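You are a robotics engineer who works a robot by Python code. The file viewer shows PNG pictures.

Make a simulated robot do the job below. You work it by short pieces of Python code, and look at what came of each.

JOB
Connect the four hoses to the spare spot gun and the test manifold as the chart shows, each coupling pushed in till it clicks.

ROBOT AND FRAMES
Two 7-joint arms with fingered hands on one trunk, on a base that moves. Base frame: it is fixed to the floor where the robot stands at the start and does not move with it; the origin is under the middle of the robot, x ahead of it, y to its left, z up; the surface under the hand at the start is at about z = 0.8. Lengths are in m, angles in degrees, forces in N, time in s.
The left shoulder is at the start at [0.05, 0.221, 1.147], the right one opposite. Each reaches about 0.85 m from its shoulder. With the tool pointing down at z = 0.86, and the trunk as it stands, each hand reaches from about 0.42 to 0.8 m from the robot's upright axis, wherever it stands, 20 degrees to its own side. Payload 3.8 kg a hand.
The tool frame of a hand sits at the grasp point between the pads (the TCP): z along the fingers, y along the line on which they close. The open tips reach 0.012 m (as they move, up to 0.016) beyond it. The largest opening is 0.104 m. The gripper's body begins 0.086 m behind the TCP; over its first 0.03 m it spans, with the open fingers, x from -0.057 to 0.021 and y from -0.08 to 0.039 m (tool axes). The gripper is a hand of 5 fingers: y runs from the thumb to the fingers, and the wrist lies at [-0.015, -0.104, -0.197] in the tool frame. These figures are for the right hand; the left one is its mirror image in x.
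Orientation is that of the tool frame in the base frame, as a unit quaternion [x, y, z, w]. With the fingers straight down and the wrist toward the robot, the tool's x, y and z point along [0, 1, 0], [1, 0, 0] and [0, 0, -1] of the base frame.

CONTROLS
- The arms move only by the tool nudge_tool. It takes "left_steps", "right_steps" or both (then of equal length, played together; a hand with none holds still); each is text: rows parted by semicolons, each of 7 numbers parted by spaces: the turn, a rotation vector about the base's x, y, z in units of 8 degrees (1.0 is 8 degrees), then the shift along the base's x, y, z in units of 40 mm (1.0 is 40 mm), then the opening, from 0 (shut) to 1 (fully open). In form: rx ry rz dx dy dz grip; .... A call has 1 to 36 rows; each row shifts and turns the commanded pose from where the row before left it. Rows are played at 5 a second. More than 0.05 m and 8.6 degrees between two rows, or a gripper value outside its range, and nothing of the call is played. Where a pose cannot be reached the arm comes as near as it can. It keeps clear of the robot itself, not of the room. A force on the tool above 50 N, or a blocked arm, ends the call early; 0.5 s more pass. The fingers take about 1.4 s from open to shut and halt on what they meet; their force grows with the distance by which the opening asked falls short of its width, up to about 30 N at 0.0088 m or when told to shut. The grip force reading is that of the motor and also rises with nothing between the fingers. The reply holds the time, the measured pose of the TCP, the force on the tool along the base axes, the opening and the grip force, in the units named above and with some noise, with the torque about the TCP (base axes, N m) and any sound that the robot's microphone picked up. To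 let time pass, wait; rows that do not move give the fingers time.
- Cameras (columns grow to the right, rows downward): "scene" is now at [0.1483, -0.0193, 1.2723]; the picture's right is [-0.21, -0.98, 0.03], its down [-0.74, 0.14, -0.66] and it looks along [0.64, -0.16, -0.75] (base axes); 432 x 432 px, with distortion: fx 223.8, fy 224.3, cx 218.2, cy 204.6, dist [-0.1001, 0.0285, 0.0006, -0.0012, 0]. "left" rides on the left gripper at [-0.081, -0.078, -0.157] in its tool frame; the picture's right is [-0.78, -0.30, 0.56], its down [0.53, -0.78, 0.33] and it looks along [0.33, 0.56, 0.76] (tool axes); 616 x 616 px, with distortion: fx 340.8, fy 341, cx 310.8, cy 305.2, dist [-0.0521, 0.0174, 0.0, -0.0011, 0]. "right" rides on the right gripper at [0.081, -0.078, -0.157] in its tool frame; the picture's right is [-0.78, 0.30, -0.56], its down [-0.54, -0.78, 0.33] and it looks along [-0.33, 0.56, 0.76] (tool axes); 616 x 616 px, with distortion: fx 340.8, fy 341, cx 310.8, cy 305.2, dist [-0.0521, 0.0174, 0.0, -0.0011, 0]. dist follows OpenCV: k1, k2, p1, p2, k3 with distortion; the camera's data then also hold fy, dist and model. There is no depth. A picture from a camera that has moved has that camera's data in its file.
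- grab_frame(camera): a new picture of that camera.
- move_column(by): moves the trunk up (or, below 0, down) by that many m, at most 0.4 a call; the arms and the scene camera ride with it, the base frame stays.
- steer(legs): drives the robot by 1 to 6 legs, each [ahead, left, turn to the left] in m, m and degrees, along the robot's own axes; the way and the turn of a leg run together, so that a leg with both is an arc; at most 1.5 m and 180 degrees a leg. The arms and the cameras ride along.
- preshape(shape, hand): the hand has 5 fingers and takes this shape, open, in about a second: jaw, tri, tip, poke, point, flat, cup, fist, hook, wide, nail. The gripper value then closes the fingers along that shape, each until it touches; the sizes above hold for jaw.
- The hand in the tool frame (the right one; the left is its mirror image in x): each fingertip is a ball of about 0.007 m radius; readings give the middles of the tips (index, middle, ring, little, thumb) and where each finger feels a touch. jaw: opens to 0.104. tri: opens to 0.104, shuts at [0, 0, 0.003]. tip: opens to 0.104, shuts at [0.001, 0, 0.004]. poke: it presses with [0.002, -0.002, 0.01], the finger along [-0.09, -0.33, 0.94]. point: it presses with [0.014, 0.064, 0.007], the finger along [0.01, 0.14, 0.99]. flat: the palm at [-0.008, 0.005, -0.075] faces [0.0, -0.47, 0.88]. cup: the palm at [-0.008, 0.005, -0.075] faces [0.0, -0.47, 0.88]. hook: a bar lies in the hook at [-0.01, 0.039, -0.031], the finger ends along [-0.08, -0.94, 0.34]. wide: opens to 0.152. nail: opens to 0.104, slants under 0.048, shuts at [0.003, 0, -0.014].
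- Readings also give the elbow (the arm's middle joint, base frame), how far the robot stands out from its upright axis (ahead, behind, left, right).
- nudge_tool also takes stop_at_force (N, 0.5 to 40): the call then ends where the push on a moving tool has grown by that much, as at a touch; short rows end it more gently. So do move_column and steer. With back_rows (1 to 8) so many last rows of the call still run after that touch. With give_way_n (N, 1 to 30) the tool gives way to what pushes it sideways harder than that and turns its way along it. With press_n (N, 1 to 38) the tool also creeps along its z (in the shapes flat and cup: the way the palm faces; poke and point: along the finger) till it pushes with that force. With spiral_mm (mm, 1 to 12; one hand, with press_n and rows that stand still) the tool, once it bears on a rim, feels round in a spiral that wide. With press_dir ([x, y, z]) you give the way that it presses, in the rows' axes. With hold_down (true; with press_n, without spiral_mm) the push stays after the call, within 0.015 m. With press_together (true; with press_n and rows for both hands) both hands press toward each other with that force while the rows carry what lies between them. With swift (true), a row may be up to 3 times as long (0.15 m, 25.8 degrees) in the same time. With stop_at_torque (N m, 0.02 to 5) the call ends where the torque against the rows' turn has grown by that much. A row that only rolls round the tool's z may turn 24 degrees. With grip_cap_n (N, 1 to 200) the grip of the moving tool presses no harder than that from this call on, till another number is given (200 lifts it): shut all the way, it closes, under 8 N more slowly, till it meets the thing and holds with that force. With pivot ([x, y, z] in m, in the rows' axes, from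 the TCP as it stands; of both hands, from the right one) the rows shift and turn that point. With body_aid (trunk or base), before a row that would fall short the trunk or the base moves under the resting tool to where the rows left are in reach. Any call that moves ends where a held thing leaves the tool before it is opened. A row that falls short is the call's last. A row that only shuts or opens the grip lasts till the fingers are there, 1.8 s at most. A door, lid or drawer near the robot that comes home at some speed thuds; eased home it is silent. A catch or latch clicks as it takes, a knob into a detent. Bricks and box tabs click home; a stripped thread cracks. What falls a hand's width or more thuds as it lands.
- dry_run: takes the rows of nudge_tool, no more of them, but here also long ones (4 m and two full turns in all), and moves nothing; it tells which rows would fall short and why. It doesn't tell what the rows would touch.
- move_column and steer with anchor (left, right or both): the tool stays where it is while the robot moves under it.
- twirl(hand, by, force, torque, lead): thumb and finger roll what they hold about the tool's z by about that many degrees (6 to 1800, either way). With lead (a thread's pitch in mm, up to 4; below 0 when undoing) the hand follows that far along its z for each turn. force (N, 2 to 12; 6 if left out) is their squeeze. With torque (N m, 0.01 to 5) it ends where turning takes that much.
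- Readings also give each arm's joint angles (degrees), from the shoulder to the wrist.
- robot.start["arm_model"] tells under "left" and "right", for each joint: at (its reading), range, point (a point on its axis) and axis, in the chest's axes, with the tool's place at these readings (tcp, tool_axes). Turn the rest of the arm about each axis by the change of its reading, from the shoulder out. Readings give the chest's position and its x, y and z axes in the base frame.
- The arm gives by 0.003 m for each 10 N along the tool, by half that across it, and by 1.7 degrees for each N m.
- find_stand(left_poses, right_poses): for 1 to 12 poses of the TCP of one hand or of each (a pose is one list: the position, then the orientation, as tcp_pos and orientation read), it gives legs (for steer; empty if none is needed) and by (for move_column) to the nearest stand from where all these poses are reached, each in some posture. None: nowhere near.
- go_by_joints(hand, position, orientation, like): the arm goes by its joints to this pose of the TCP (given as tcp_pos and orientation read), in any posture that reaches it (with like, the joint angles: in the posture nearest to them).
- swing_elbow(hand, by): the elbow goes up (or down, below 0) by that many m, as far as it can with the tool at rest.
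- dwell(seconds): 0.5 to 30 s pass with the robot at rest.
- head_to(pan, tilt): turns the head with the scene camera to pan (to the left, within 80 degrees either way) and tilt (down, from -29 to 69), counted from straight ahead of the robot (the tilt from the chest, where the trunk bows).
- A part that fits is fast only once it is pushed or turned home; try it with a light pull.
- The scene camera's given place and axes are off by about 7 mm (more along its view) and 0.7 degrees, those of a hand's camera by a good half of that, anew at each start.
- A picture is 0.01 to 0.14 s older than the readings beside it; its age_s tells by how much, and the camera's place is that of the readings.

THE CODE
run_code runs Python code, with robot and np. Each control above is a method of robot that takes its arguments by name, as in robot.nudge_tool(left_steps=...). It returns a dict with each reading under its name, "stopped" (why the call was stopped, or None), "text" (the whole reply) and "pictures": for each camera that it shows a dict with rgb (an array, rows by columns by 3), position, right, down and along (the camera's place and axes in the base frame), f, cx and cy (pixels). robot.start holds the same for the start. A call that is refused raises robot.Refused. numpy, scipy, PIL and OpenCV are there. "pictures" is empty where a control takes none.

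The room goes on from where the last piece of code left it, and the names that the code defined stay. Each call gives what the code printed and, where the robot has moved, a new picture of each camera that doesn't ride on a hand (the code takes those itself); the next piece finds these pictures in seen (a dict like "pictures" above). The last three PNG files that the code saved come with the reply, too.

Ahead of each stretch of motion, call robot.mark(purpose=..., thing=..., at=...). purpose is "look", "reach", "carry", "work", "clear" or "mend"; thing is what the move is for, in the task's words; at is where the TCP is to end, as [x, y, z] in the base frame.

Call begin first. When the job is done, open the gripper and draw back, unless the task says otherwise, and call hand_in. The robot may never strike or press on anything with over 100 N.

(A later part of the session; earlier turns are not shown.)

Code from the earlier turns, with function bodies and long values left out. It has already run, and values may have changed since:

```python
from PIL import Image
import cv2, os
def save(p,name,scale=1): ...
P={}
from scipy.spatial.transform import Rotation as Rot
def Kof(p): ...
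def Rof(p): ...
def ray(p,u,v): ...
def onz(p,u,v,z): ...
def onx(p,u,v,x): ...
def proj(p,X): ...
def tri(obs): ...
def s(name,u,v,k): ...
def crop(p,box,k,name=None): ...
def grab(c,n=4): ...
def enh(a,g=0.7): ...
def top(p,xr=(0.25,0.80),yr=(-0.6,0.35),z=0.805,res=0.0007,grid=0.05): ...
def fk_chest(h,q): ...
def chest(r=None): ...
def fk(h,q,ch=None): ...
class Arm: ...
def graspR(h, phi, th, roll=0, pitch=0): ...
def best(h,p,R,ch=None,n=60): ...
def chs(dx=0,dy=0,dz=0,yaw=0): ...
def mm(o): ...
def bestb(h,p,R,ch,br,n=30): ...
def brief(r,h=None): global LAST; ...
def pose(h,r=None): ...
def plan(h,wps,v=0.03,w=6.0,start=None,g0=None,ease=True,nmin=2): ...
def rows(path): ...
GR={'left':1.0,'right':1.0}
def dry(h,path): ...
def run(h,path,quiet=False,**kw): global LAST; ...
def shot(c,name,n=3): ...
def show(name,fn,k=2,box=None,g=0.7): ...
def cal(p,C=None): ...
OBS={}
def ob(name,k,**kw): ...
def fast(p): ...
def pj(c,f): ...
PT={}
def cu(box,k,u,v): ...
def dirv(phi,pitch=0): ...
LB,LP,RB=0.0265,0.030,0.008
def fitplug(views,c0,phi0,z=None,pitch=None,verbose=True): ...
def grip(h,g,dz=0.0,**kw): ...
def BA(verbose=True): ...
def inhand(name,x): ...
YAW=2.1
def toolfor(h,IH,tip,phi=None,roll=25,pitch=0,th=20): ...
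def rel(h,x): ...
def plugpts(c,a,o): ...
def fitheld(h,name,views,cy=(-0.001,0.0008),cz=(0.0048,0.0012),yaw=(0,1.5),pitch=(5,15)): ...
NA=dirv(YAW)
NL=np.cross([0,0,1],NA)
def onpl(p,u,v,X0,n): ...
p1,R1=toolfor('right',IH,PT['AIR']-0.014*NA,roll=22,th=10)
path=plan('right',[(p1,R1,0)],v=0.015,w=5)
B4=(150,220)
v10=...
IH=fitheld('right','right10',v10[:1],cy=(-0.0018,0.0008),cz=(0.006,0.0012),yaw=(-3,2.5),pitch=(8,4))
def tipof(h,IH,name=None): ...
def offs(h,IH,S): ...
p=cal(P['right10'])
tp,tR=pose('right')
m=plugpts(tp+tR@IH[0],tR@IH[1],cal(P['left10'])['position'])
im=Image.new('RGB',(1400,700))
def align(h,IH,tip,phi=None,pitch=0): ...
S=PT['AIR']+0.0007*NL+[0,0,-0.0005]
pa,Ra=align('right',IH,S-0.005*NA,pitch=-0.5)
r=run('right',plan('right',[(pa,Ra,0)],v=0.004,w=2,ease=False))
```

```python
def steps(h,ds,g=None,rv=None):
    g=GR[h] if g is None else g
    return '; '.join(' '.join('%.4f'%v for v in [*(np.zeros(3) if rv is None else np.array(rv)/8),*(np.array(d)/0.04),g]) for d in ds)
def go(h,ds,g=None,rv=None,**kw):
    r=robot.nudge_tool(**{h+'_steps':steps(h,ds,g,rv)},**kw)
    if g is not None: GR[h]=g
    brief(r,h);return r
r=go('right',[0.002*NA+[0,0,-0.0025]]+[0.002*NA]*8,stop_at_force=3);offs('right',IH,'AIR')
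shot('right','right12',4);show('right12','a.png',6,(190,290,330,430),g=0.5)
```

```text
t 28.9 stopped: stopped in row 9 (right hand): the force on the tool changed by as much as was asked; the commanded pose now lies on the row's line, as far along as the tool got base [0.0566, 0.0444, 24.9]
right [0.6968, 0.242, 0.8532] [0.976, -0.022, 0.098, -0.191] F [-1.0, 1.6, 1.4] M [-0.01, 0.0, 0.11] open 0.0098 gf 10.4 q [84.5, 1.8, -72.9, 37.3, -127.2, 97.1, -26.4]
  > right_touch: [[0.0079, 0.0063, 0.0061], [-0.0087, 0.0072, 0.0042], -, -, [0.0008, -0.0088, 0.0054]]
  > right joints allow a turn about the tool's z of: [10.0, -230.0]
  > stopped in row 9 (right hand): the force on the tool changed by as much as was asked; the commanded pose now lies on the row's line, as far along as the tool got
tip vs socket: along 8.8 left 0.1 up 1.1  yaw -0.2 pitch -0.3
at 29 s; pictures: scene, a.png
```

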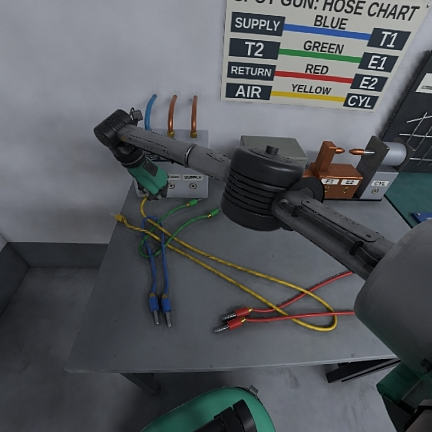

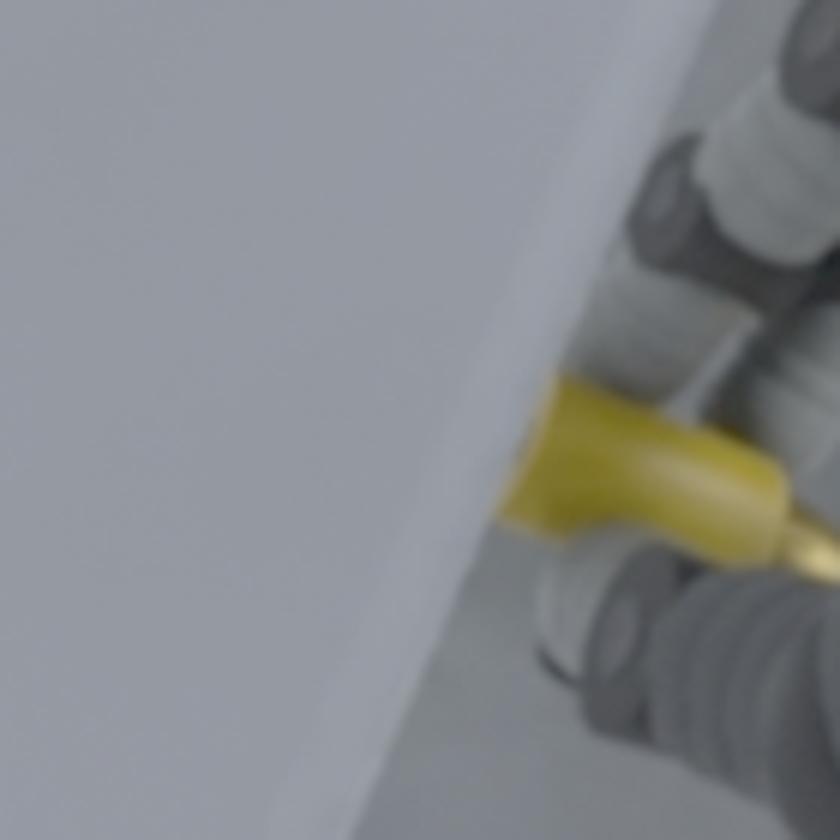

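```python
r=go('right',[0.001*NA+0.0005*NL+[0,0,0.0007]]+[0.002*NA]*11,stop_at_force=12,grip_cap_n=20);offs('right',IH,'AIR');print(r['right_fingertips'])
shot('left','left13',3);show('left13','a.png',6,(470,130,600,260),g=0.6)
```

```text
t 30.5 stopped: stopped in row 6 (right hand): the force on the tool changed by as much as was asked; the commanded pose now lies on the row's line, as far along as the tool got base [0.0567, 0.0445, 24.9]
right [0.6981, 0.2443, 0.8508] [0.977, -0.024, 0.093, -0.189] F [-6.2, -1.5, 0.1] M [-0.02, 0.0, 0.07] open 0.0094 gf 20.5 q [85.3, -0.3, -73.0, 33.1, -126.9, 96.5, -28.1]
  > right_touch: [[0.0098, 0.0065, 0.0058], [-0.009, 0.0076, 0.0042], -, -, [-0.0003, -0.0075, 0.0036]]
  > right joints allow a turn about the tool's z of: [10.0, -230.0]
  > stopped in row 6 (right hand): the force on the tool changed by as much as was asked; the commanded pose now lies on the row's line, as far along as the tool got
tip vs socket: along 10.2 left 2.2 up -1.8  yaw -0.3 pitch -0.9
[[0.0095, 0.0101, 0.0042], [-0.0088, 0.0122, 0.0032], [-0.025, -0.004, -0.0664], [-0.0367, -0.0058, -0.0705], [-0.0005, -0.0126, 0.0023]]
at 31 s; pictures: scene, a.png
```

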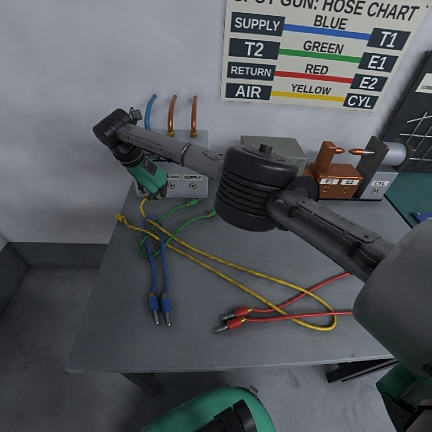

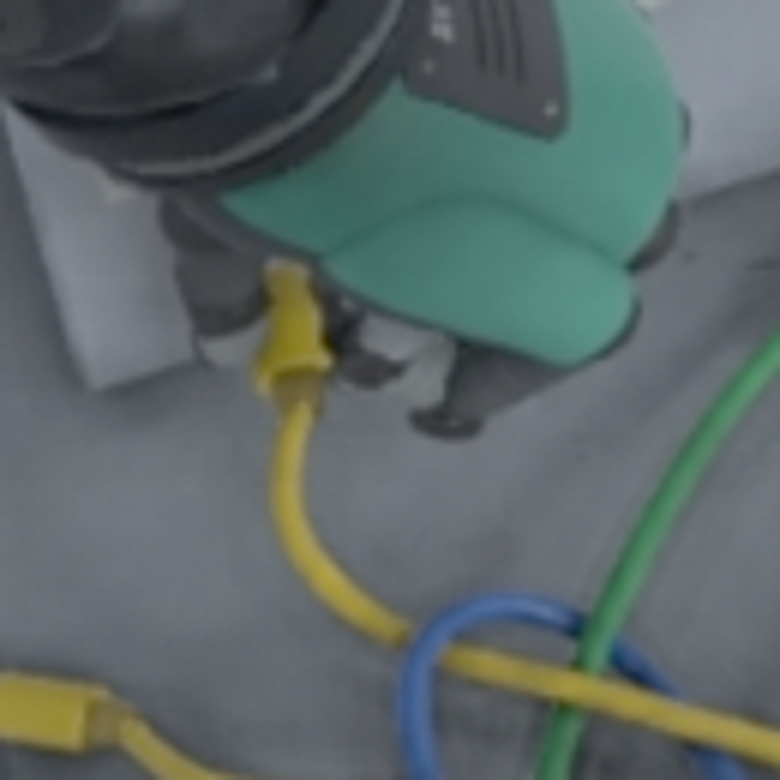

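```python
Z=np.zeros(3)
r=go('right',[Z]*6,press_n=15,press_dir=NA.tolist(),grip_cap_n=25);offs('right',IH,'AIR');print(r['right_fingertips'])
shot('left','left14',3);show('left14','a.png',6,(470,130,600,260),g=0.6)
```

```text
t 32.0 stopped: None base [0.0565, 0.0444, 24.9]
right [0.7007, 0.2446, 0.852] [0.977, -0.022, 0.094, -0.19] F [-13.5, -3.0, 0.7] M [-0.03, -0.03, -0.04] open 0.008 gf 25.3 q [85.5, -0.6, -73.1, 32.1, -126.8, 95.9, -28.7]
  > left_mean force: [-0.34, -0.17, 0.04]
  > right_mean force: [-11.13, -2.85, 0.9]
  > right_touch: [[0.0083, 0.0067, 0.0052], [-0.0082, 0.0082, 0.0041], -, -, [0.0001, -0.0084, 0.004]]
  > right joints allow a turn about the tool's z of: [0.0, -230.0]
tip vs socket: along 12.8 left 2.6 up -0.5  yaw -0.1 pitch -0.8
[[0.0081, 0.0102, 0.0036], [-0.0079, 0.0113, 0.0021], [-0.025, -0.004, -0.0664], [-0.0367, -0.0058, -0.0705], [-0.0015, -0.0129, 0.0035]]
at 32 s; pictures: scene, a.png
```

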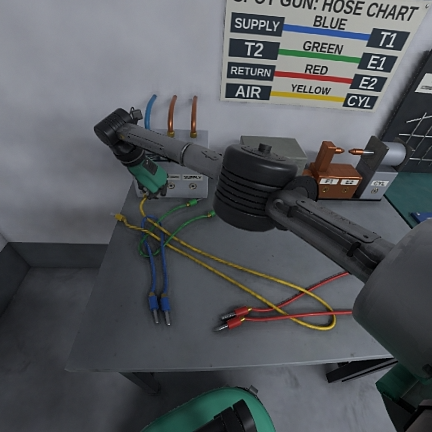

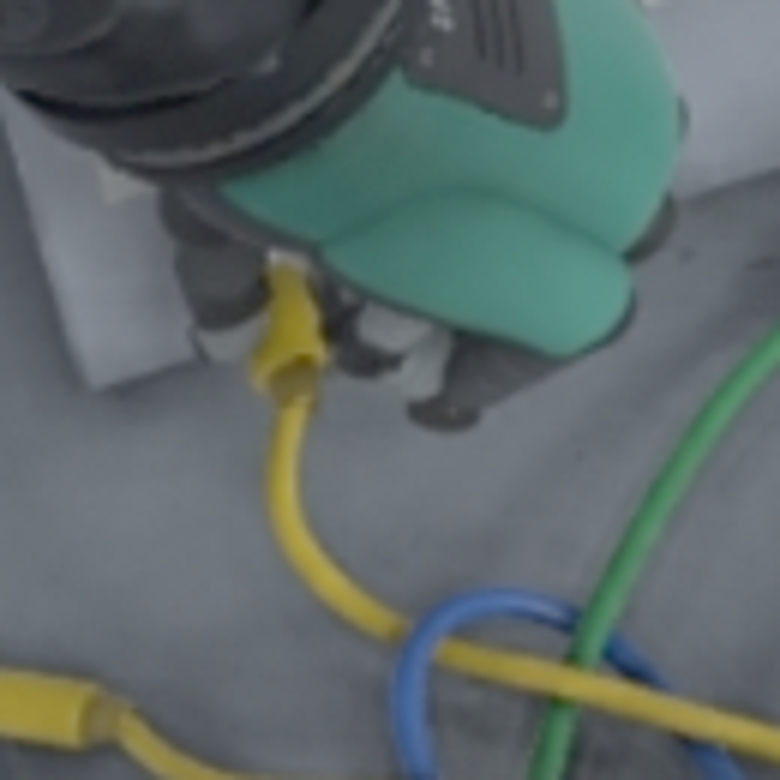

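```python
r=go('right',[-0.0005*NL]*4+[Z]*3,press_n=15,press_dir=NA.tolist());offs('right',IH,'AIR');print(r['right_fingertips'])
shot('left','left15',3);show('left15','a.png',6,(470,130,600,260),g=0.6)
```

```text
t 33.7 stopped: None base [0.0565, 0.0444, 24.9]
right [0.7032, 0.2427, 0.8524] [0.977, -0.02, 0.094, -0.192] F [-14.2, -3.5, 2.2] M [0.0, 0.05, 0.08] open 0.0083 gf 24.7 q [85.7, -0.9, -73.1, 31.1, -126.8, 95.4, -29.4]
  > left_mean force: [0.08, 0.08, -0.17]
  > right_mean force: [-12.95, -2.12, 2.42]
  > right_touch: [[0.0081, 0.0066, 0.0052], [-0.0111, 0.0081, 0.0037], -, -, [-0.0014, -0.0081, 0.0034]]
  > right joints allow a turn about the tool's z of: [0.0, -230.0]
tip vs socket: along 15.2 left 0.8 up -0.0  yaw 0.2 pitch -0.7
[[0.0081, 0.0102, 0.0036], [-0.0109, 0.0119, 0.0023], [-0.025, -0.004, -0.0664], [-0.0367, -0.0058, -0.0705], [-0.0022, -0.0128, 0.0037]]
at 34 s; pictures: scene, a.png
```

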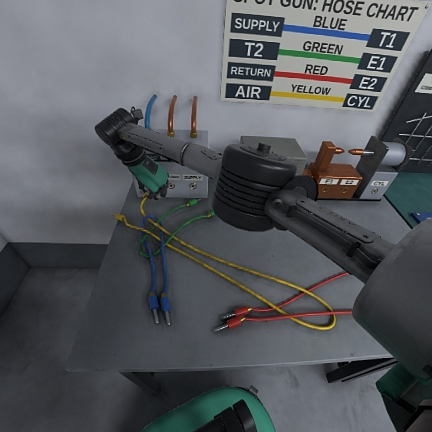

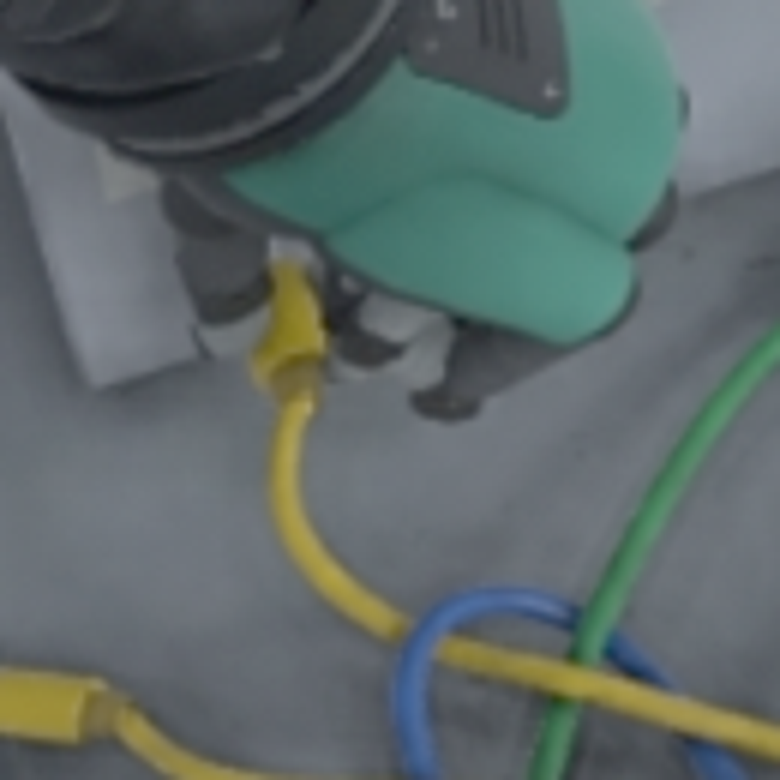

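```python
r=go('right',[Z]*6,press_n=22,press_dir=NA.tolist(),grip_cap_n=30);offs('right',IH,'AIR');print(r['right_fingertips'])
shot('left','left16',4)
def overlay(name,c,a,box,k,fn=None,g=0.6,extra=[]):
    p=cal(P[name]);im=np.array(Image.fromarray(enh(p['rgb'],g)).crop(box).resize(((box[2]-box[0])*k,(box[3]-box[1])*k),Image.BICUBIC))
    u=np.cross(a,[0,0,1]);u/=np.linalg.norm(u);v=np.cross(a,u);t=np.linspace(0,2*np.pi,16,endpoint=False)
    def dots(X,col):
        for q in (proj(p,X)-box[:2]+.5)*k: cv2.circle(im,(int(q[0]),int(q[1])),1,col,-1)
    ring=lambda c,r:c+r*(np.outer(np.cos(t),u)+np.outer(np.sin(t),v))
    dots(ring(c+a*LB/2,RB),(255,0,0));dots(ring(c-a*LB/2,RB),(255,0,0));dots(ring(c+a*(LB/2+LP),0.0035),(0,255,255))
    for X in extra: dots(ring(X,0.012),(255,0,255))
    im=Image.fromarray(im)
    if fn: im.save(fn)
    return im
im=Image.new('RGB',(1400,700))
for i,n in enumerate(['left15','left16']): im.paste(overlay(n,PT['AIR']-NA*(LB/2+LP-0.010),NA,(485,150,555,220),10,extra=[PT['AIR']]),(700*i,0))
im.save('a.png')
```

```text
t 35.4 stopped: None base [0.0564, 0.0444, 24.9]
right [0.7114, 0.2433, 0.8561] [0.976, -0.023, 0.094, -0.193] F [-13.4, -2.5, 7.4] M [-0.07, 0.08, 0.01] open 0.0061 gf 30.3 q [87.7, -5.9, -73.1, 19.9, -126.7, 92.4, -34.1]
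  > left_mean force: [0.23, 0.0, 0.07]
  > right_mean force: [-12.01, -2.33, 4.83]
  > right_touch: [[0.0057, 0.0046, 0.0026], [-0.0068, 0.009, 0.0041], -, -, [-0.0096, -0.0064, 0.0031]]
  > right joints allow a turn about the tool's z of: [0.0, -220.0]
tip vs socket: along 23.4 left 0.9 up 3.6  yaw -0.2 pitch -0.8
[[0.0089, 0.0041, 0.0022], [-0.0059, 0.0124, 0.0027], [-0.025, -0.004, -0.0664], [-0.0367, -0.0058, -0.0705], [-0.0087, -0.0099, 0.001]]
at 35 s; pictures: scene, a.png
```

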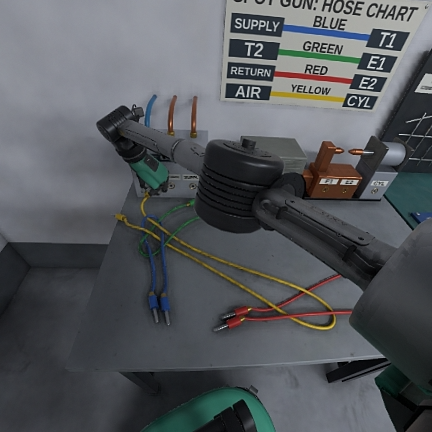

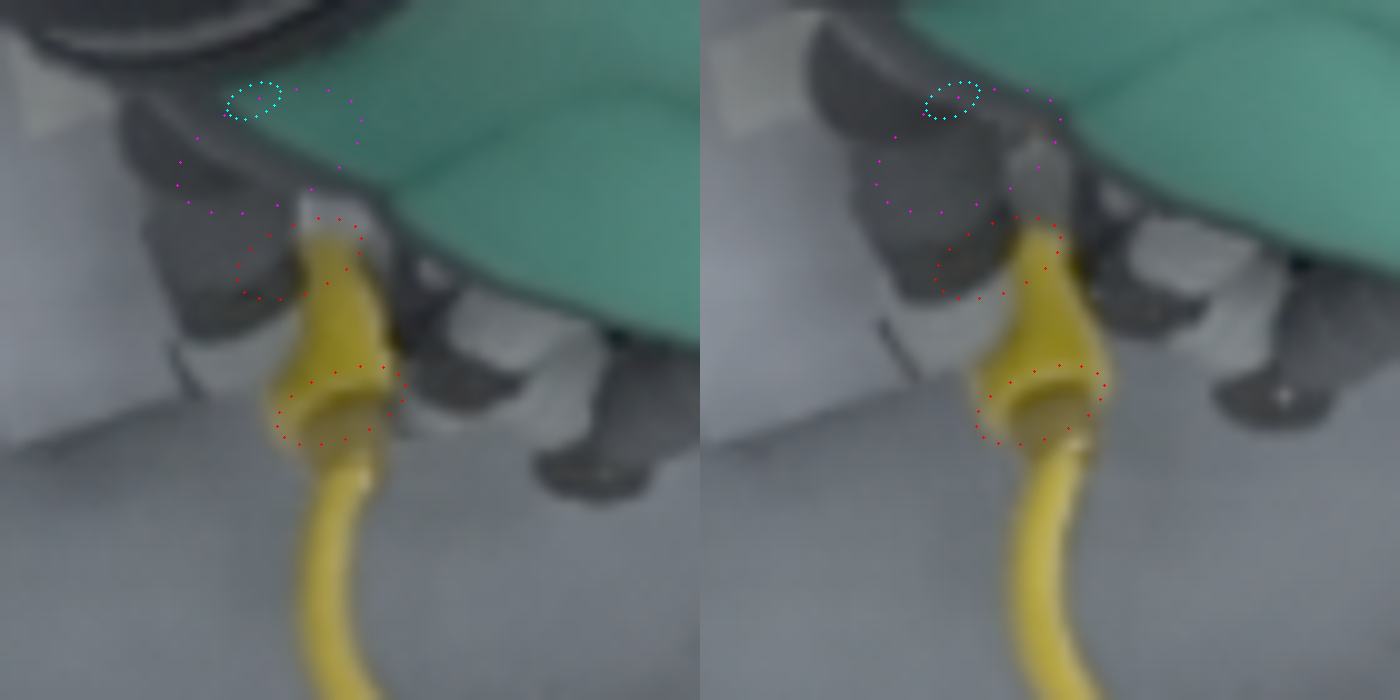

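```python
LOG=[]
_brief=brief
def brief(r,h=None):
    LOG.append(r['text']);_brief(r,h)
    ex=[k for k in r if k not in robot.start and not any(w in k for w in ('mean','touch','allow'))]
    if ex: print('  EXTRA',{k:r[k] for k in ex})
robot.mark(purpose="mend",thing="yellow hose coupling in AIR",at=(pose('right')[0]-0.009*NA).tolist())
r=go('right',[-0.003*NA]*3+[Z]*3,grip_cap_n=12);offs('right',IH,'AIR');print(r['right_fingertips'])
shot('left','left17',4);shot('right','right17',3)
im=Image.new('RGB',(1400,700))
im.paste(overlay('left17',PT['AIR']-NA*(LB/2+LP-0.010),NA,(485,150,555,220),10,extra=[PT['AIR']]),(0,0))
im.paste(overlay('right17',PT['AIR']-NA*(LB/2+LP-0.010),NA,(230,300,370,440),5),(700,0))
im.save('a.png')
```

```text
t 37.0 stopped: None base [0.0565, 0.0444, 24.9]
right [0.7096, 0.2417, 0.8557] [0.976, -0.019, 0.1, -0.193] F [0.3, -2.1, 10.0] M [0.06, 0.0, 0.09] open 0.0111 gf 4.8 q [86.2, -1.1, -73.3, 29.9, -126.9, 94.7, -30.1]
  > left_mean force: [-0.23, -0.33, -0.19]
  > right_mean force: [-0.47, -0.94, 9.71]
  > right_touch: [[0.0057, 0.0052, 0.0061], [-0.0079, 0.0074, 0.0052], -, -, [-0.0023, -0.008, 0.0047]]
  > right joints allow a turn about the tool's z of: [0.0, -220.0]
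tip vs socket: along 21.6 left -0.4 up 3.8  yaw 0.1 pitch -0.0
[[0.0082, 0.0085, 0.003], [-0.0085, 0.0119, 0.0032], [-0.0245, -0.0061, -0.061], [-0.0378, -0.0072, -0.0664], [-0.0023, -0.0135, 0.0027]]
at 37 s; pictures: scene, a.png
```

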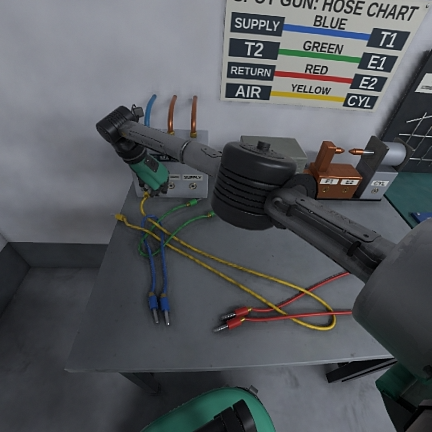

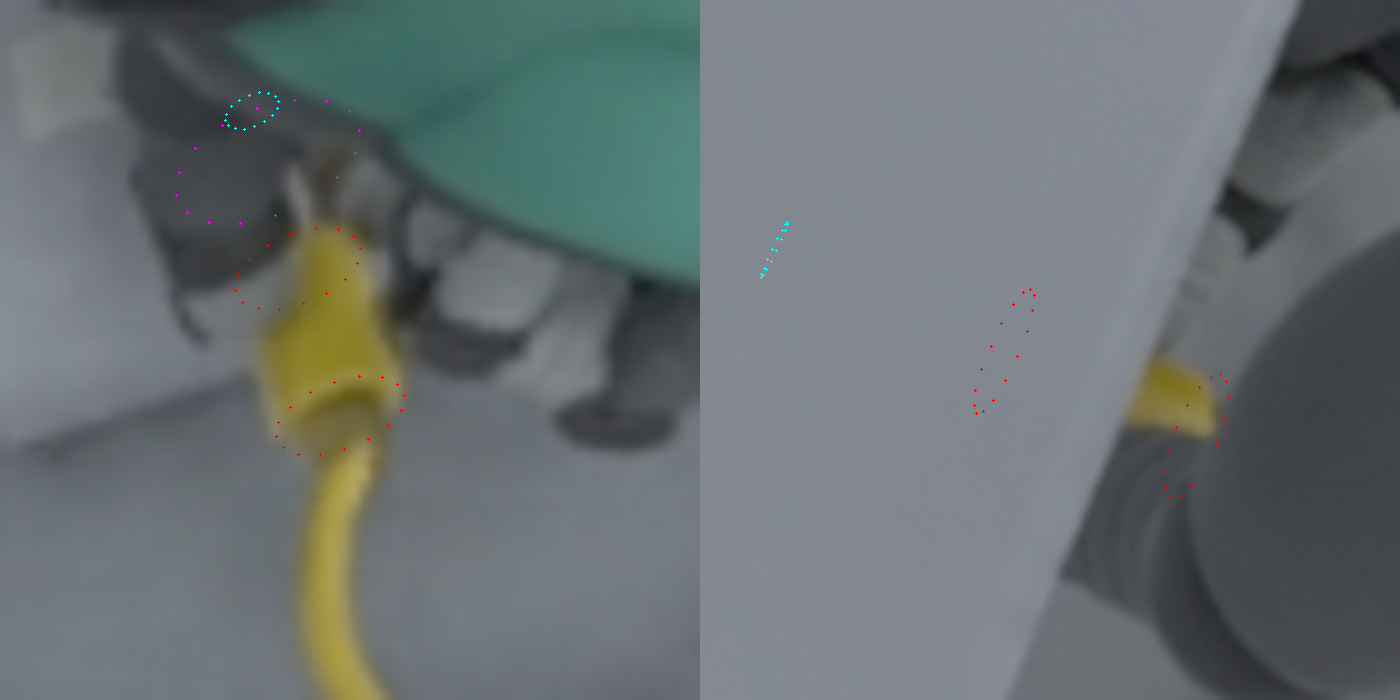

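```python
Rg=graspR('right',YAW,48,15)
pc=PT['AIR']-NA*(0.019+LB+0.008)       # fingertip middles at the brass cone
pg=pc-Rg@np.array([0,0,0.004])
robot.mark(purpose="mend",thing="yellow hose coupling in AIR",at=pg.tolist())
p0,R0=pose('right')
path=plan('right',[(p0+[0,0,0.001],R0,0.30),(pg-0.003*NA,Rg,0.34)],v=0.01,w=5)
path=[path[0]]+[(p0,R0,0.30)]+[(a_,b_,0.32) for a_,b_,_ in path[1:]]
dry('right',path)
r=run('right',path);print(r['right_fingertips'])
shot('left','left18',4);shot('right','right18',4)
im=Image.new('RGB',(1500,900))
im.paste(overlay('left18',PT['AIR']-NA*(LB/2+LP-0.010),NA,(470,130,590,310),5,extra=[PT['AIR']]),(0,0))
im.paste(overlay('right18',PT['AIR']-NA*(LB/2+LP-0.010),NA,(180,280,360,460),5,extra=[PT['AIR']]),(600,0))
im.save('a.png')
```

```text
dry 11 rows: every row is in reach
right fingertips at the last pose, as now bent (base frame): [[0.68, 0.235, 0.848], [0.668, 0.235, 0.835], [0.611, 0.242, 0.869], [0.598, 0.245, 0.865], [0.672, 0.257, 0.847]]
t 42.0 stopped: None base [0.0565, 0.0444, 24.9]
right [0.6734, 0.2425, 0.8463] [0.907, -0.041, 0.4, -0.127] F [-0.4, -0.2, -0.2] M [-0.01, 0.02, 0.02] open 0.0346 gf 0.0 q [85.4, 3.0, -98.8, 59.9, -137.7, 99.9, 16.1]
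  > right joints allow a turn about the tool's z of: [190.0, -100.0]
  err mm [-0.2 -1.7 -3.5] deg [ 0.2  0.2 -0.4]
[[0.0089, 0.0238, 0.0039], [-0.0088, 0.0229, 0.0038], [-0.0252, -0.0072, -0.0553], [-0.0367, -0.0084, -0.0624], [-0.0002, -0.0256, 0.0037]]
at 42 s; pictures: scene, a.png
```

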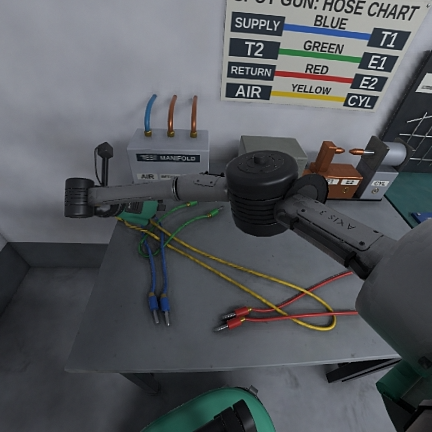

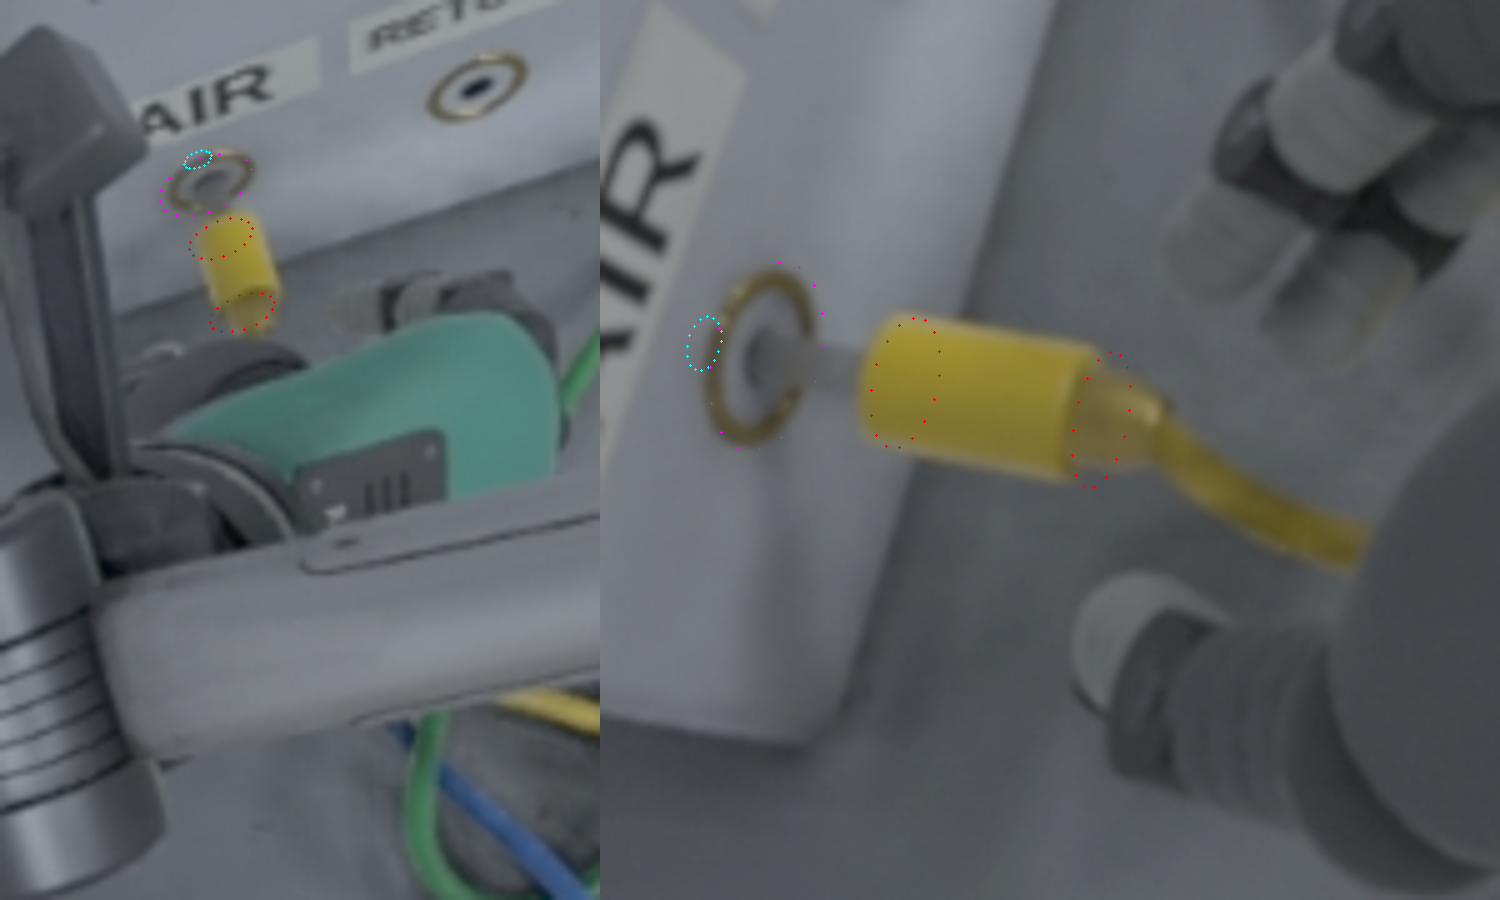

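```python
B18=(180,280)
OBS[('right18','AIR')]=(*cu(B18,5,161,357),0.7);OBS[('left18','AIR')]=(*cu((470,130),5,211,183),0.7);OBS[('left18','RETURN')]=(*cu((470,130),5,477,88),0.7)
SD=BA();print(PT['AIR'])
x=fitplug([('right18',B18,5,dict(f1=(300,314),f2=(280,447),r1=(495,346),r2=(468,480))),('left18',(470,130),5,dict(r1=(214,308),r2=(279,288)))],PT['AIR']-0.03*NA,2,pitch=(0,2))
print('depth',(x[:3]+dirv(x[3],x[4])*(LB/2+LP)-PT['AIR'])@np.array([NA,NL,[0,0,1]]).T)
robot.mark(purpose="reach",thing="yellow hose coupling in AIR",at=pg.tolist())
r=robot.preshape(shape='tip',hand='right');brief(r,'right');GR['right']=1;print(r['right_fingertips'])
```

```text
scene [-2.   2.3 11.1] [-0.03  0.42  0.21] sd [1.9 2.3 1.1]
left [1.6 0.8 1.5] [-0.01  0.07  0.41] sd [1.9 2.1 1.3]
right [-0.2 -2.1 -7.9] [-0.04  0.63 -0.26] sd [0.6 0.7 1.1]
rms px 0.72 worst [(('fix', 3), [-2.9, 0.9]), (('fix', 4), [-2.3, -0.7]), (('fix', 5), [2.0, 1.2])]
[0.7336 0.2469 0.8474]
plug [0.7019 0.2454 0.8483] phi 3.1 pitch -2.3 sd [1.  0.3 1.9] [0.6 1.2] rms 1.06
depth [ 0.0114  0.0005 -0.0008]
t 43.4 stopped: None base [0.0565, 0.0444, 24.9]
right [0.6734, 0.2428, 0.8458] [0.907, -0.039, 0.399, -0.126] F [-0.1, 0.9, -0.5] M [0.02, 0.0, 0.0] open 0.0915 gf 0.1 q [85.3, 3.0, -98.8, 59.8, -137.7, 99.8, 15.8]
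[[0.0013, 0.0582, 0.0014], [-0.0095, -0.0036, -0.0443], [-0.0252, -0.0072, -0.0553], [-0.0367, -0.0084, -0.0624], [0.0006, -0.0579, 0.0024]]
at 44 s; pictures: scene
```

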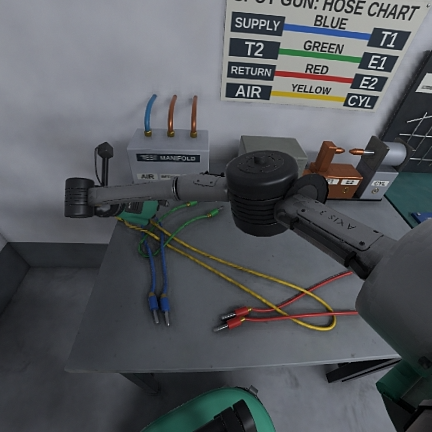

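```python
tp,tR=pose('right');tgt=np.array([0.6805,0.2447,0.8485])-tR@np.array([0.0005,0,0.0035]);d=tgt-tp;print(d)
robot.mark(purpose="reach",thing="yellow hose coupling in AIR",at=tgt.tolist())
r=robot.nudge_tool(right_steps=steps('right',[d/3]*3,0.25)+'; '+steps('right',[Z],0),grip_cap_n=20);GR['right']=0;brief(r,'right');print(r['right_fingertips'],(pose('right')[0]-tgt)*1e3)
shot('right','right19',4)
overlay('right19',x[:3],NA,(180,280,360,460),5,'a.png',extra=[PT['AIR']]);
```

```text
[0.0042 0.0013 0.0046]
t 47.7 stopped: None base [0.0565, 0.0444, 24.9]
right [0.6761, 0.246, 0.8499] [0.907, -0.041, 0.399, -0.126] F [-1.8, 0.4, 0.9] M [0.0, 0.03, -0.07] open 0.0018 gf 20.0 q [85.8, 2.3, -98.5, 58.3, -137.4, 99.5, 14.9]
  > right_touch: [[0.0019, 0.0075, 0.0062], -, -, -, [0.001, -0.0011, 0.0047]]
  > right joints allow a turn about the tool's z of: [190.0, -100.0]
[[0.0024, 0.0124, 0.0048], [-0.0085, -0.0032, -0.0523], [-0.0247, -0.0083, -0.0615], [-0.0348, -0.0082, -0.067], [0.0002, -0.0055, 0.0042]] [-1.4913  1.9059 -0.5163]
at 48 s; pictures: scene, a.png
```

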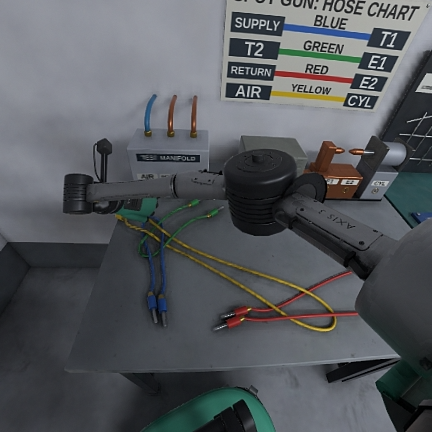

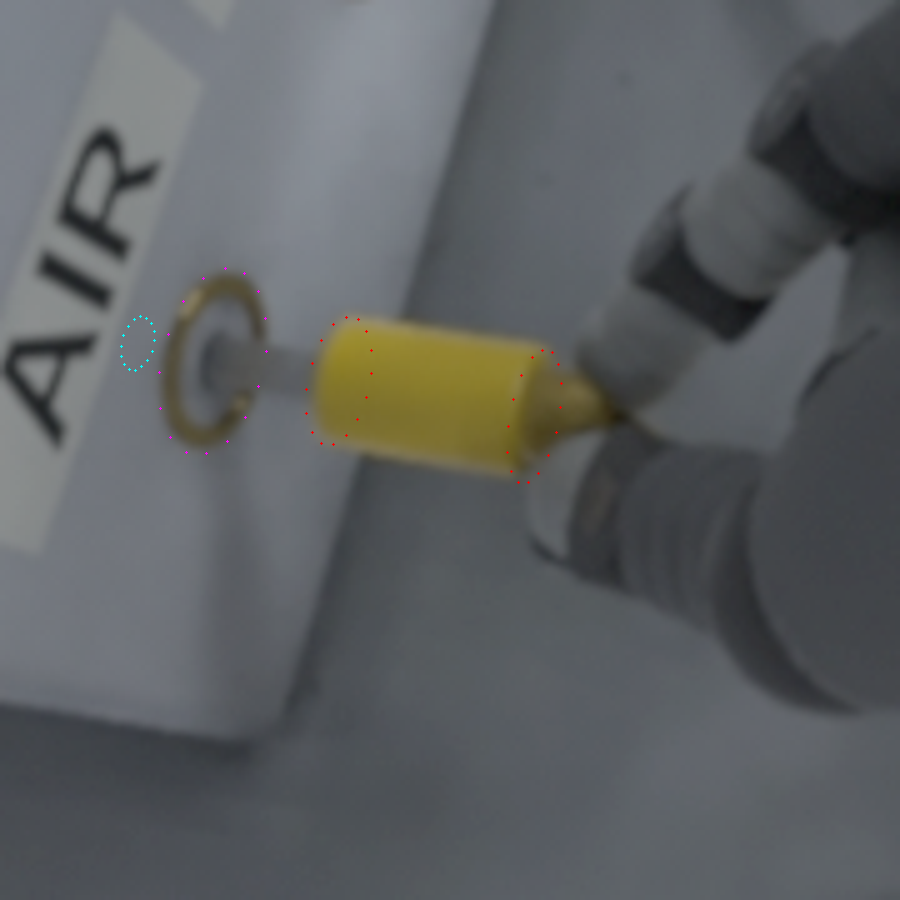

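```python
robot.mark(purpose="work",thing="yellow hose coupling into AIR",at=(pose('right')[0]+0.018*NA).tolist())
r=go('right',[Z]*6,press_n=20,press_dir=NA.tolist(),grip_cap_n=28);print(r['right_fingertips'])
shot('right','right20',4)
overlay('right20',x[:3],NA,(180,280,360,460),5,'a.png',extra=[PT['AIR']]);
```

```text
t 49.2 stopped: None base [0.0564, 0.0444, 24.9]
right [0.6813, 0.2488, 0.8519] [0.909, -0.04, 0.395, -0.126] F [-18.1, -3.3, 1.8] M [-0.06, 0.1, -0.21] open 0.0016 gf 27.8 q [85.8, 1.5, -98.5, 55.8, -137.1, 98.4, 13.4]
  > left_mean force: [0.02, 0.0, 0.12]
  > right_mean force: [-12.4, -1.6, 0.88]
  > right_touch: [[0.0017, 0.0087, 0.0052], -, -, -, [0.001, -0.0004, 0.0051]]
  > right joints allow a turn about the tool's z of: [190.0, -100.0]
[[0.0013, 0.0129, 0.0043], [-0.0092, -0.002, -0.0588], [-0.0248, -0.0048, -0.0655], [-0.0375, -0.0046, -0.0693], [-0.0013, -0.0058, 0.0027]]
at 49 s; pictures: scene, a.png
```

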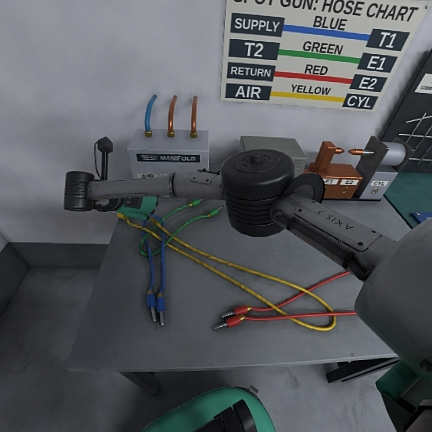

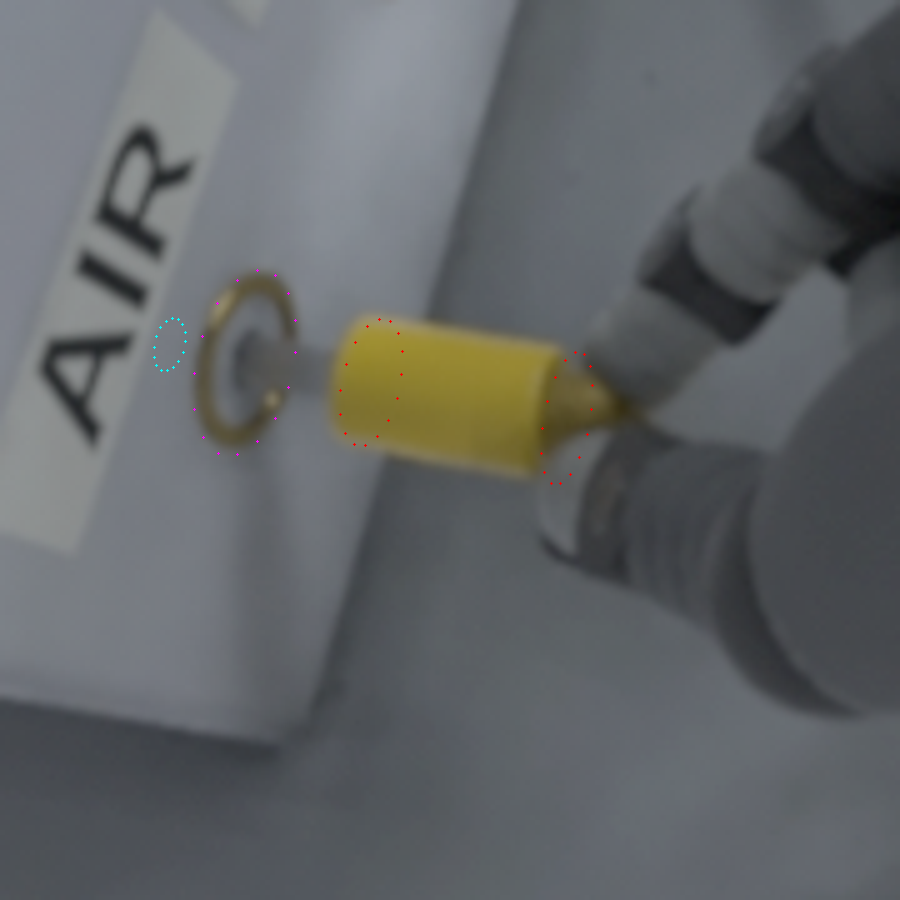

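```python
r=go('right',[-0.0004*NL]*3+[Z]*5,press_n=25,press_dir=NA.tolist());print(r['right_fingertips'])
shot('right','right21',4)
overlay('right21',x[:3],NA,(180,280,360,460),5,'a.png',extra=[PT['AIR']]);
```

```text
t 50.9 stopped: None base [0.0564, 0.0444, 24.9]
right [0.684, 0.2463, 0.8513] [0.909, -0.039, 0.394, -0.126] F [-23.9, -0.8, 2.6] M [0.01, 0.14, -0.22] open 0.0016 gf 27.9 q [86.0, 1.4, -98.5, 54.9, -137.0, 97.8, 12.7]
  > left_mean force: [-0.24, -0.19, -0.09]
  > right_mean force: [-22.18, -1.54, 2.92]
  > right_touch: [[0.0013, 0.0093, 0.0046], -, -, -, [-0.0001, -0.0009, 0.0046]]
  > right joints allow a turn about the tool's z of: [190.0, -100.0]
[[0.0017, 0.0119, 0.0037], [-0.0092, -0.002, -0.0588], [-0.0248, -0.0048, -0.0655], [-0.0375, -0.0046, -0.0693], [-0.0013, -0.0058, 0.0027]]
at 51 s; pictures: scene, a.png
```

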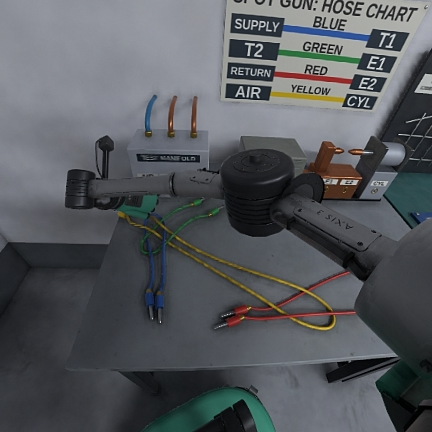

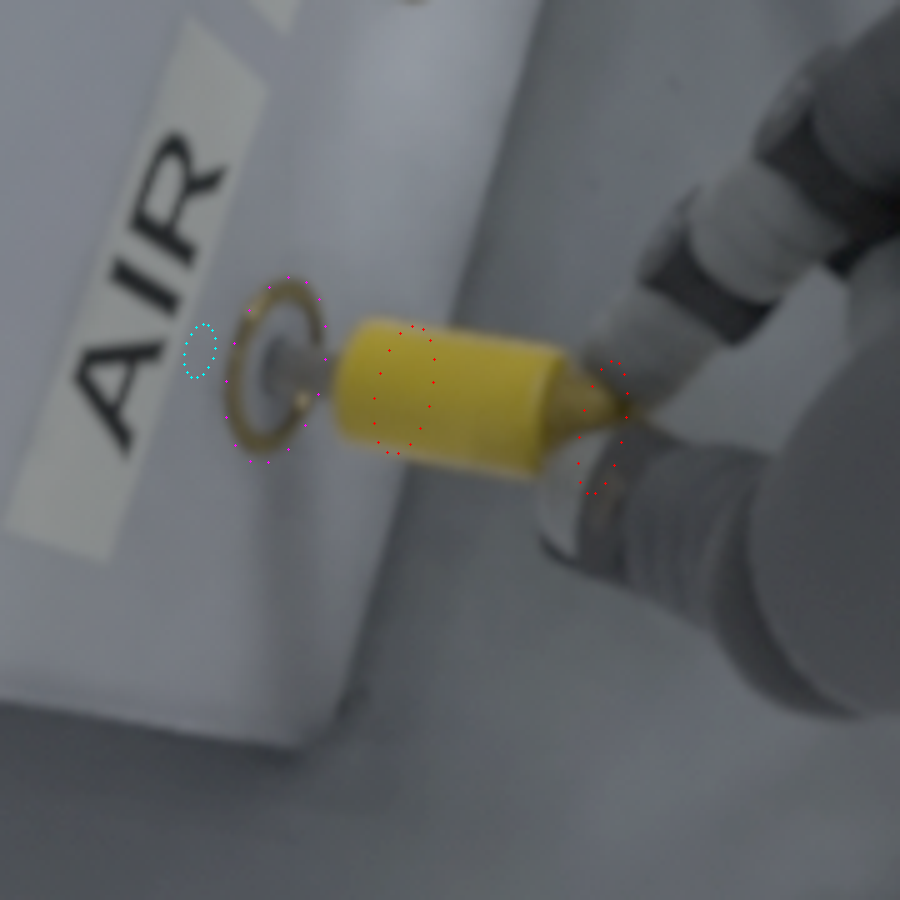

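```python
r=go('right',[Z]*8,press_n=30,press_dir=NA.tolist());print(r['right_fingertips'])
shot('right','right22',4)
overlay('right22',x[:3],NA,(180,280,360,460),5,'a.png',extra=[PT['AIR']]);
```

```text
t 52.9 stopped: None base [0.0565, 0.0444, 24.9]
right [0.6964, 0.2468, 0.8546] [0.909, -0.039, 0.395, -0.126] F [-20.7, -1.9, 3.4] M [0.03, 0.09, -0.18] open 0.0017 gf 28.1 q [86.0, 0.3, -98.5, 51.3, -137.0, 96.0, 11.0]
  > left_mean force: [-0.05, 0.24, -0.04]
  > right_mean force: [-23.25, -1.46, 2.72]
  > right_touch: [[0.0005, 0.0092, 0.0054], -, -, -, [-0.0008, -0.001, 0.0039]]
  > right joints allow a turn about the tool's z of: [200.0, -100.0]
  > heard: snap
  EXTRA {'heard': 'snap'}
[[0.0017, 0.0119, 0.0037], [-0.0092, -0.002, -0.0588], [-0.0248, -0.0048, -0.0655], [-0.0375, -0.0046, -0.0693], [-0.0013, -0.0058, 0.0027]]
at 53 s; pictures: scene, a.png
```

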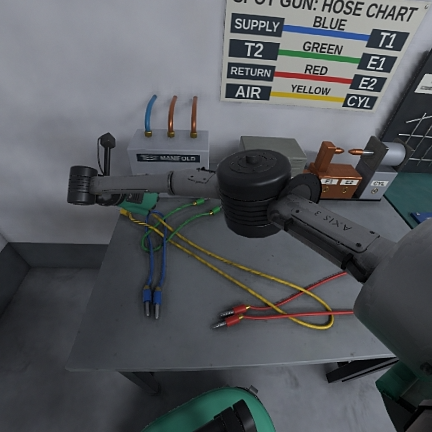

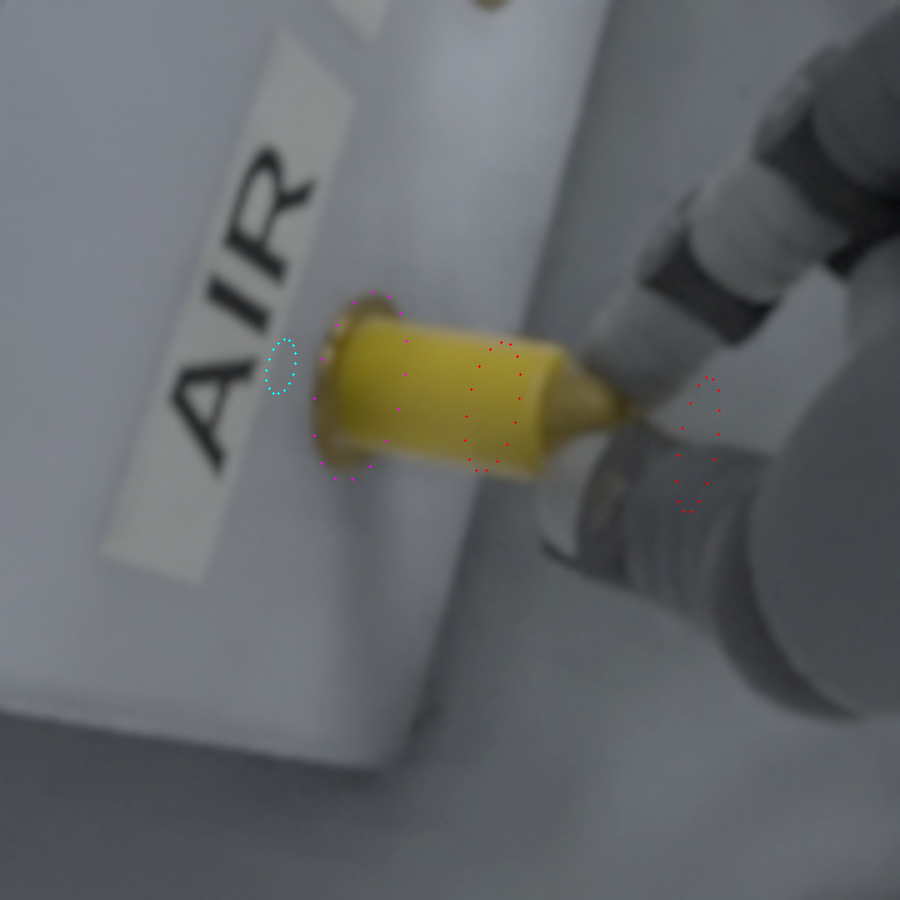

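```python
r=go('right',[Z]*3,press_n=30,press_dir=NA.tolist())
r=go('right',[-0.002*NA]*4+[Z]*2)
shot('right','right23',3)
overlay('right23',PT['AIR']-NA*LB/2,NA,(180,280,360,460),4,'a.png',extra=[PT['AIR']]);
```

```text
t 53.7 stopped: None base [0.0563, 0.0444, 24.9]
right [0.6971, 0.2482, 0.8534] [0.91, -0.039, 0.394, -0.126] F [-27.3, -2.6, 2.7] M [-0.01, 0.1, -0.24] open 0.002 gf 28.5 q [86.0, 0.0, -98.5, 50.5, -136.9, 95.6, 10.4]
  > left_mean force: [0.19, 0.14, 0.06]
  > right_mean force: [-24.91, -1.76, 2.46]
  > right_touch: [[-0.0001, 0.0089, 0.0052], -, -, -, [0.0001, -0.0006, 0.0039]]
  > right joints allow a turn about the tool's z of: [200.0, -100.0]
t 55.1 stopped: None base [0.0566, 0.0444, 24.9]
right [0.6962, 0.2475, 0.8524] [0.909, -0.04, 0.395, -0.126] F [-15.1, -1.9, 3.6] M [0.01, 0.07, -0.14] open 0.0019 gf 28.1 q [86.1, 0.2, -98.6, 51.3, -137.0, 96.1, 11.1]
  > left_mean force: [0.09, 0.27, -0.14]
  > right_mean force: [-15.45, -1.59, 2.4]
  > right_touch: [[0.0008, 0.0084, 0.0049], -, -, -, [0.0013, -0.0016, 0.0038]]
  > right joints allow a turn about the tool's z of: [190.0, -100.0]
at 55 s; pictures: scene, a.png
```

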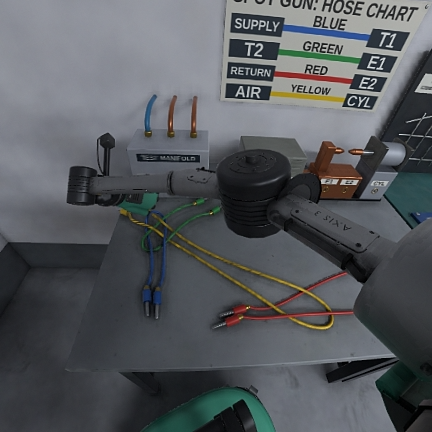

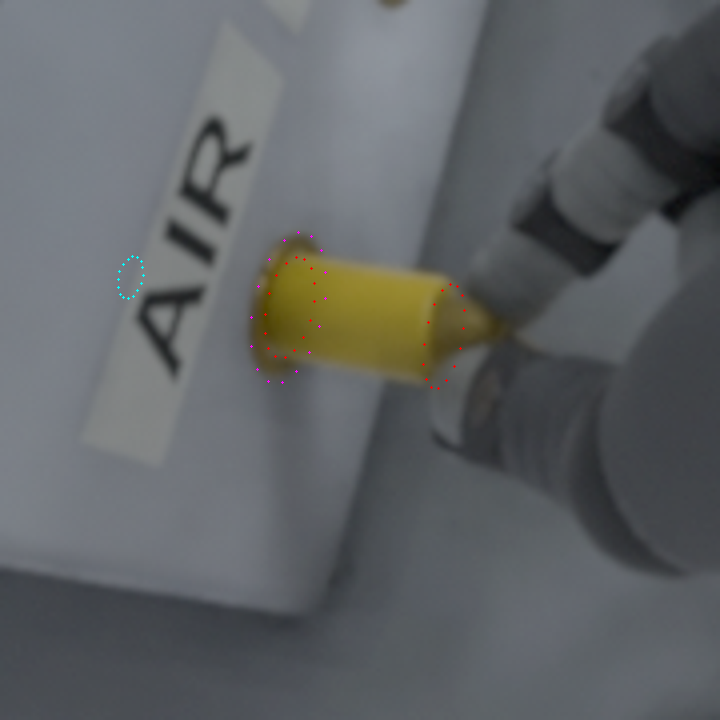

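```python
r=go('right',[-0.0035*NA]*4+[Z]*2)
shot('right','right24',3);shot('left','left24',3);shot('scene','scene24',4)
overlay('right24',PT['AIR']-NA*LB/2,NA,(180,280,360,460),3,'a.png',extra=[PT['AIR']]);
top(cal(P['scene24']),z=0.805,yr=(-0.45,0.4)).save('b.png');show('left24','c.png',4,(400,130,616,420))
```

```text
t 56.4 stopped: None base [0.0567, 0.0445, 24.9]
right [0.6927, 0.2465, 0.8518] [0.907, -0.04, 0.4, -0.128] F [6.9, 2.6, 4.3] M [0.03, -0.04, -0.03] open 0.0015 gf 27.6 q [86.1, 1.4, -98.8, 54.3, -137.5, 97.2, 12.9]
  > left_mean force: [-0.08, 0.25, -0.11]
  > right_mean force: [5.92, 3.54, 3.87]
  > right_touch: [[0.0018, 0.0074, 0.0048], -, -, -, [0.001, -0.0012, 0.0046]]
  > right joints allow a turn about the tool's z of: [190.0, -100.0]
at 56 s; pictures: scene, a.png, b.png, c.png
```

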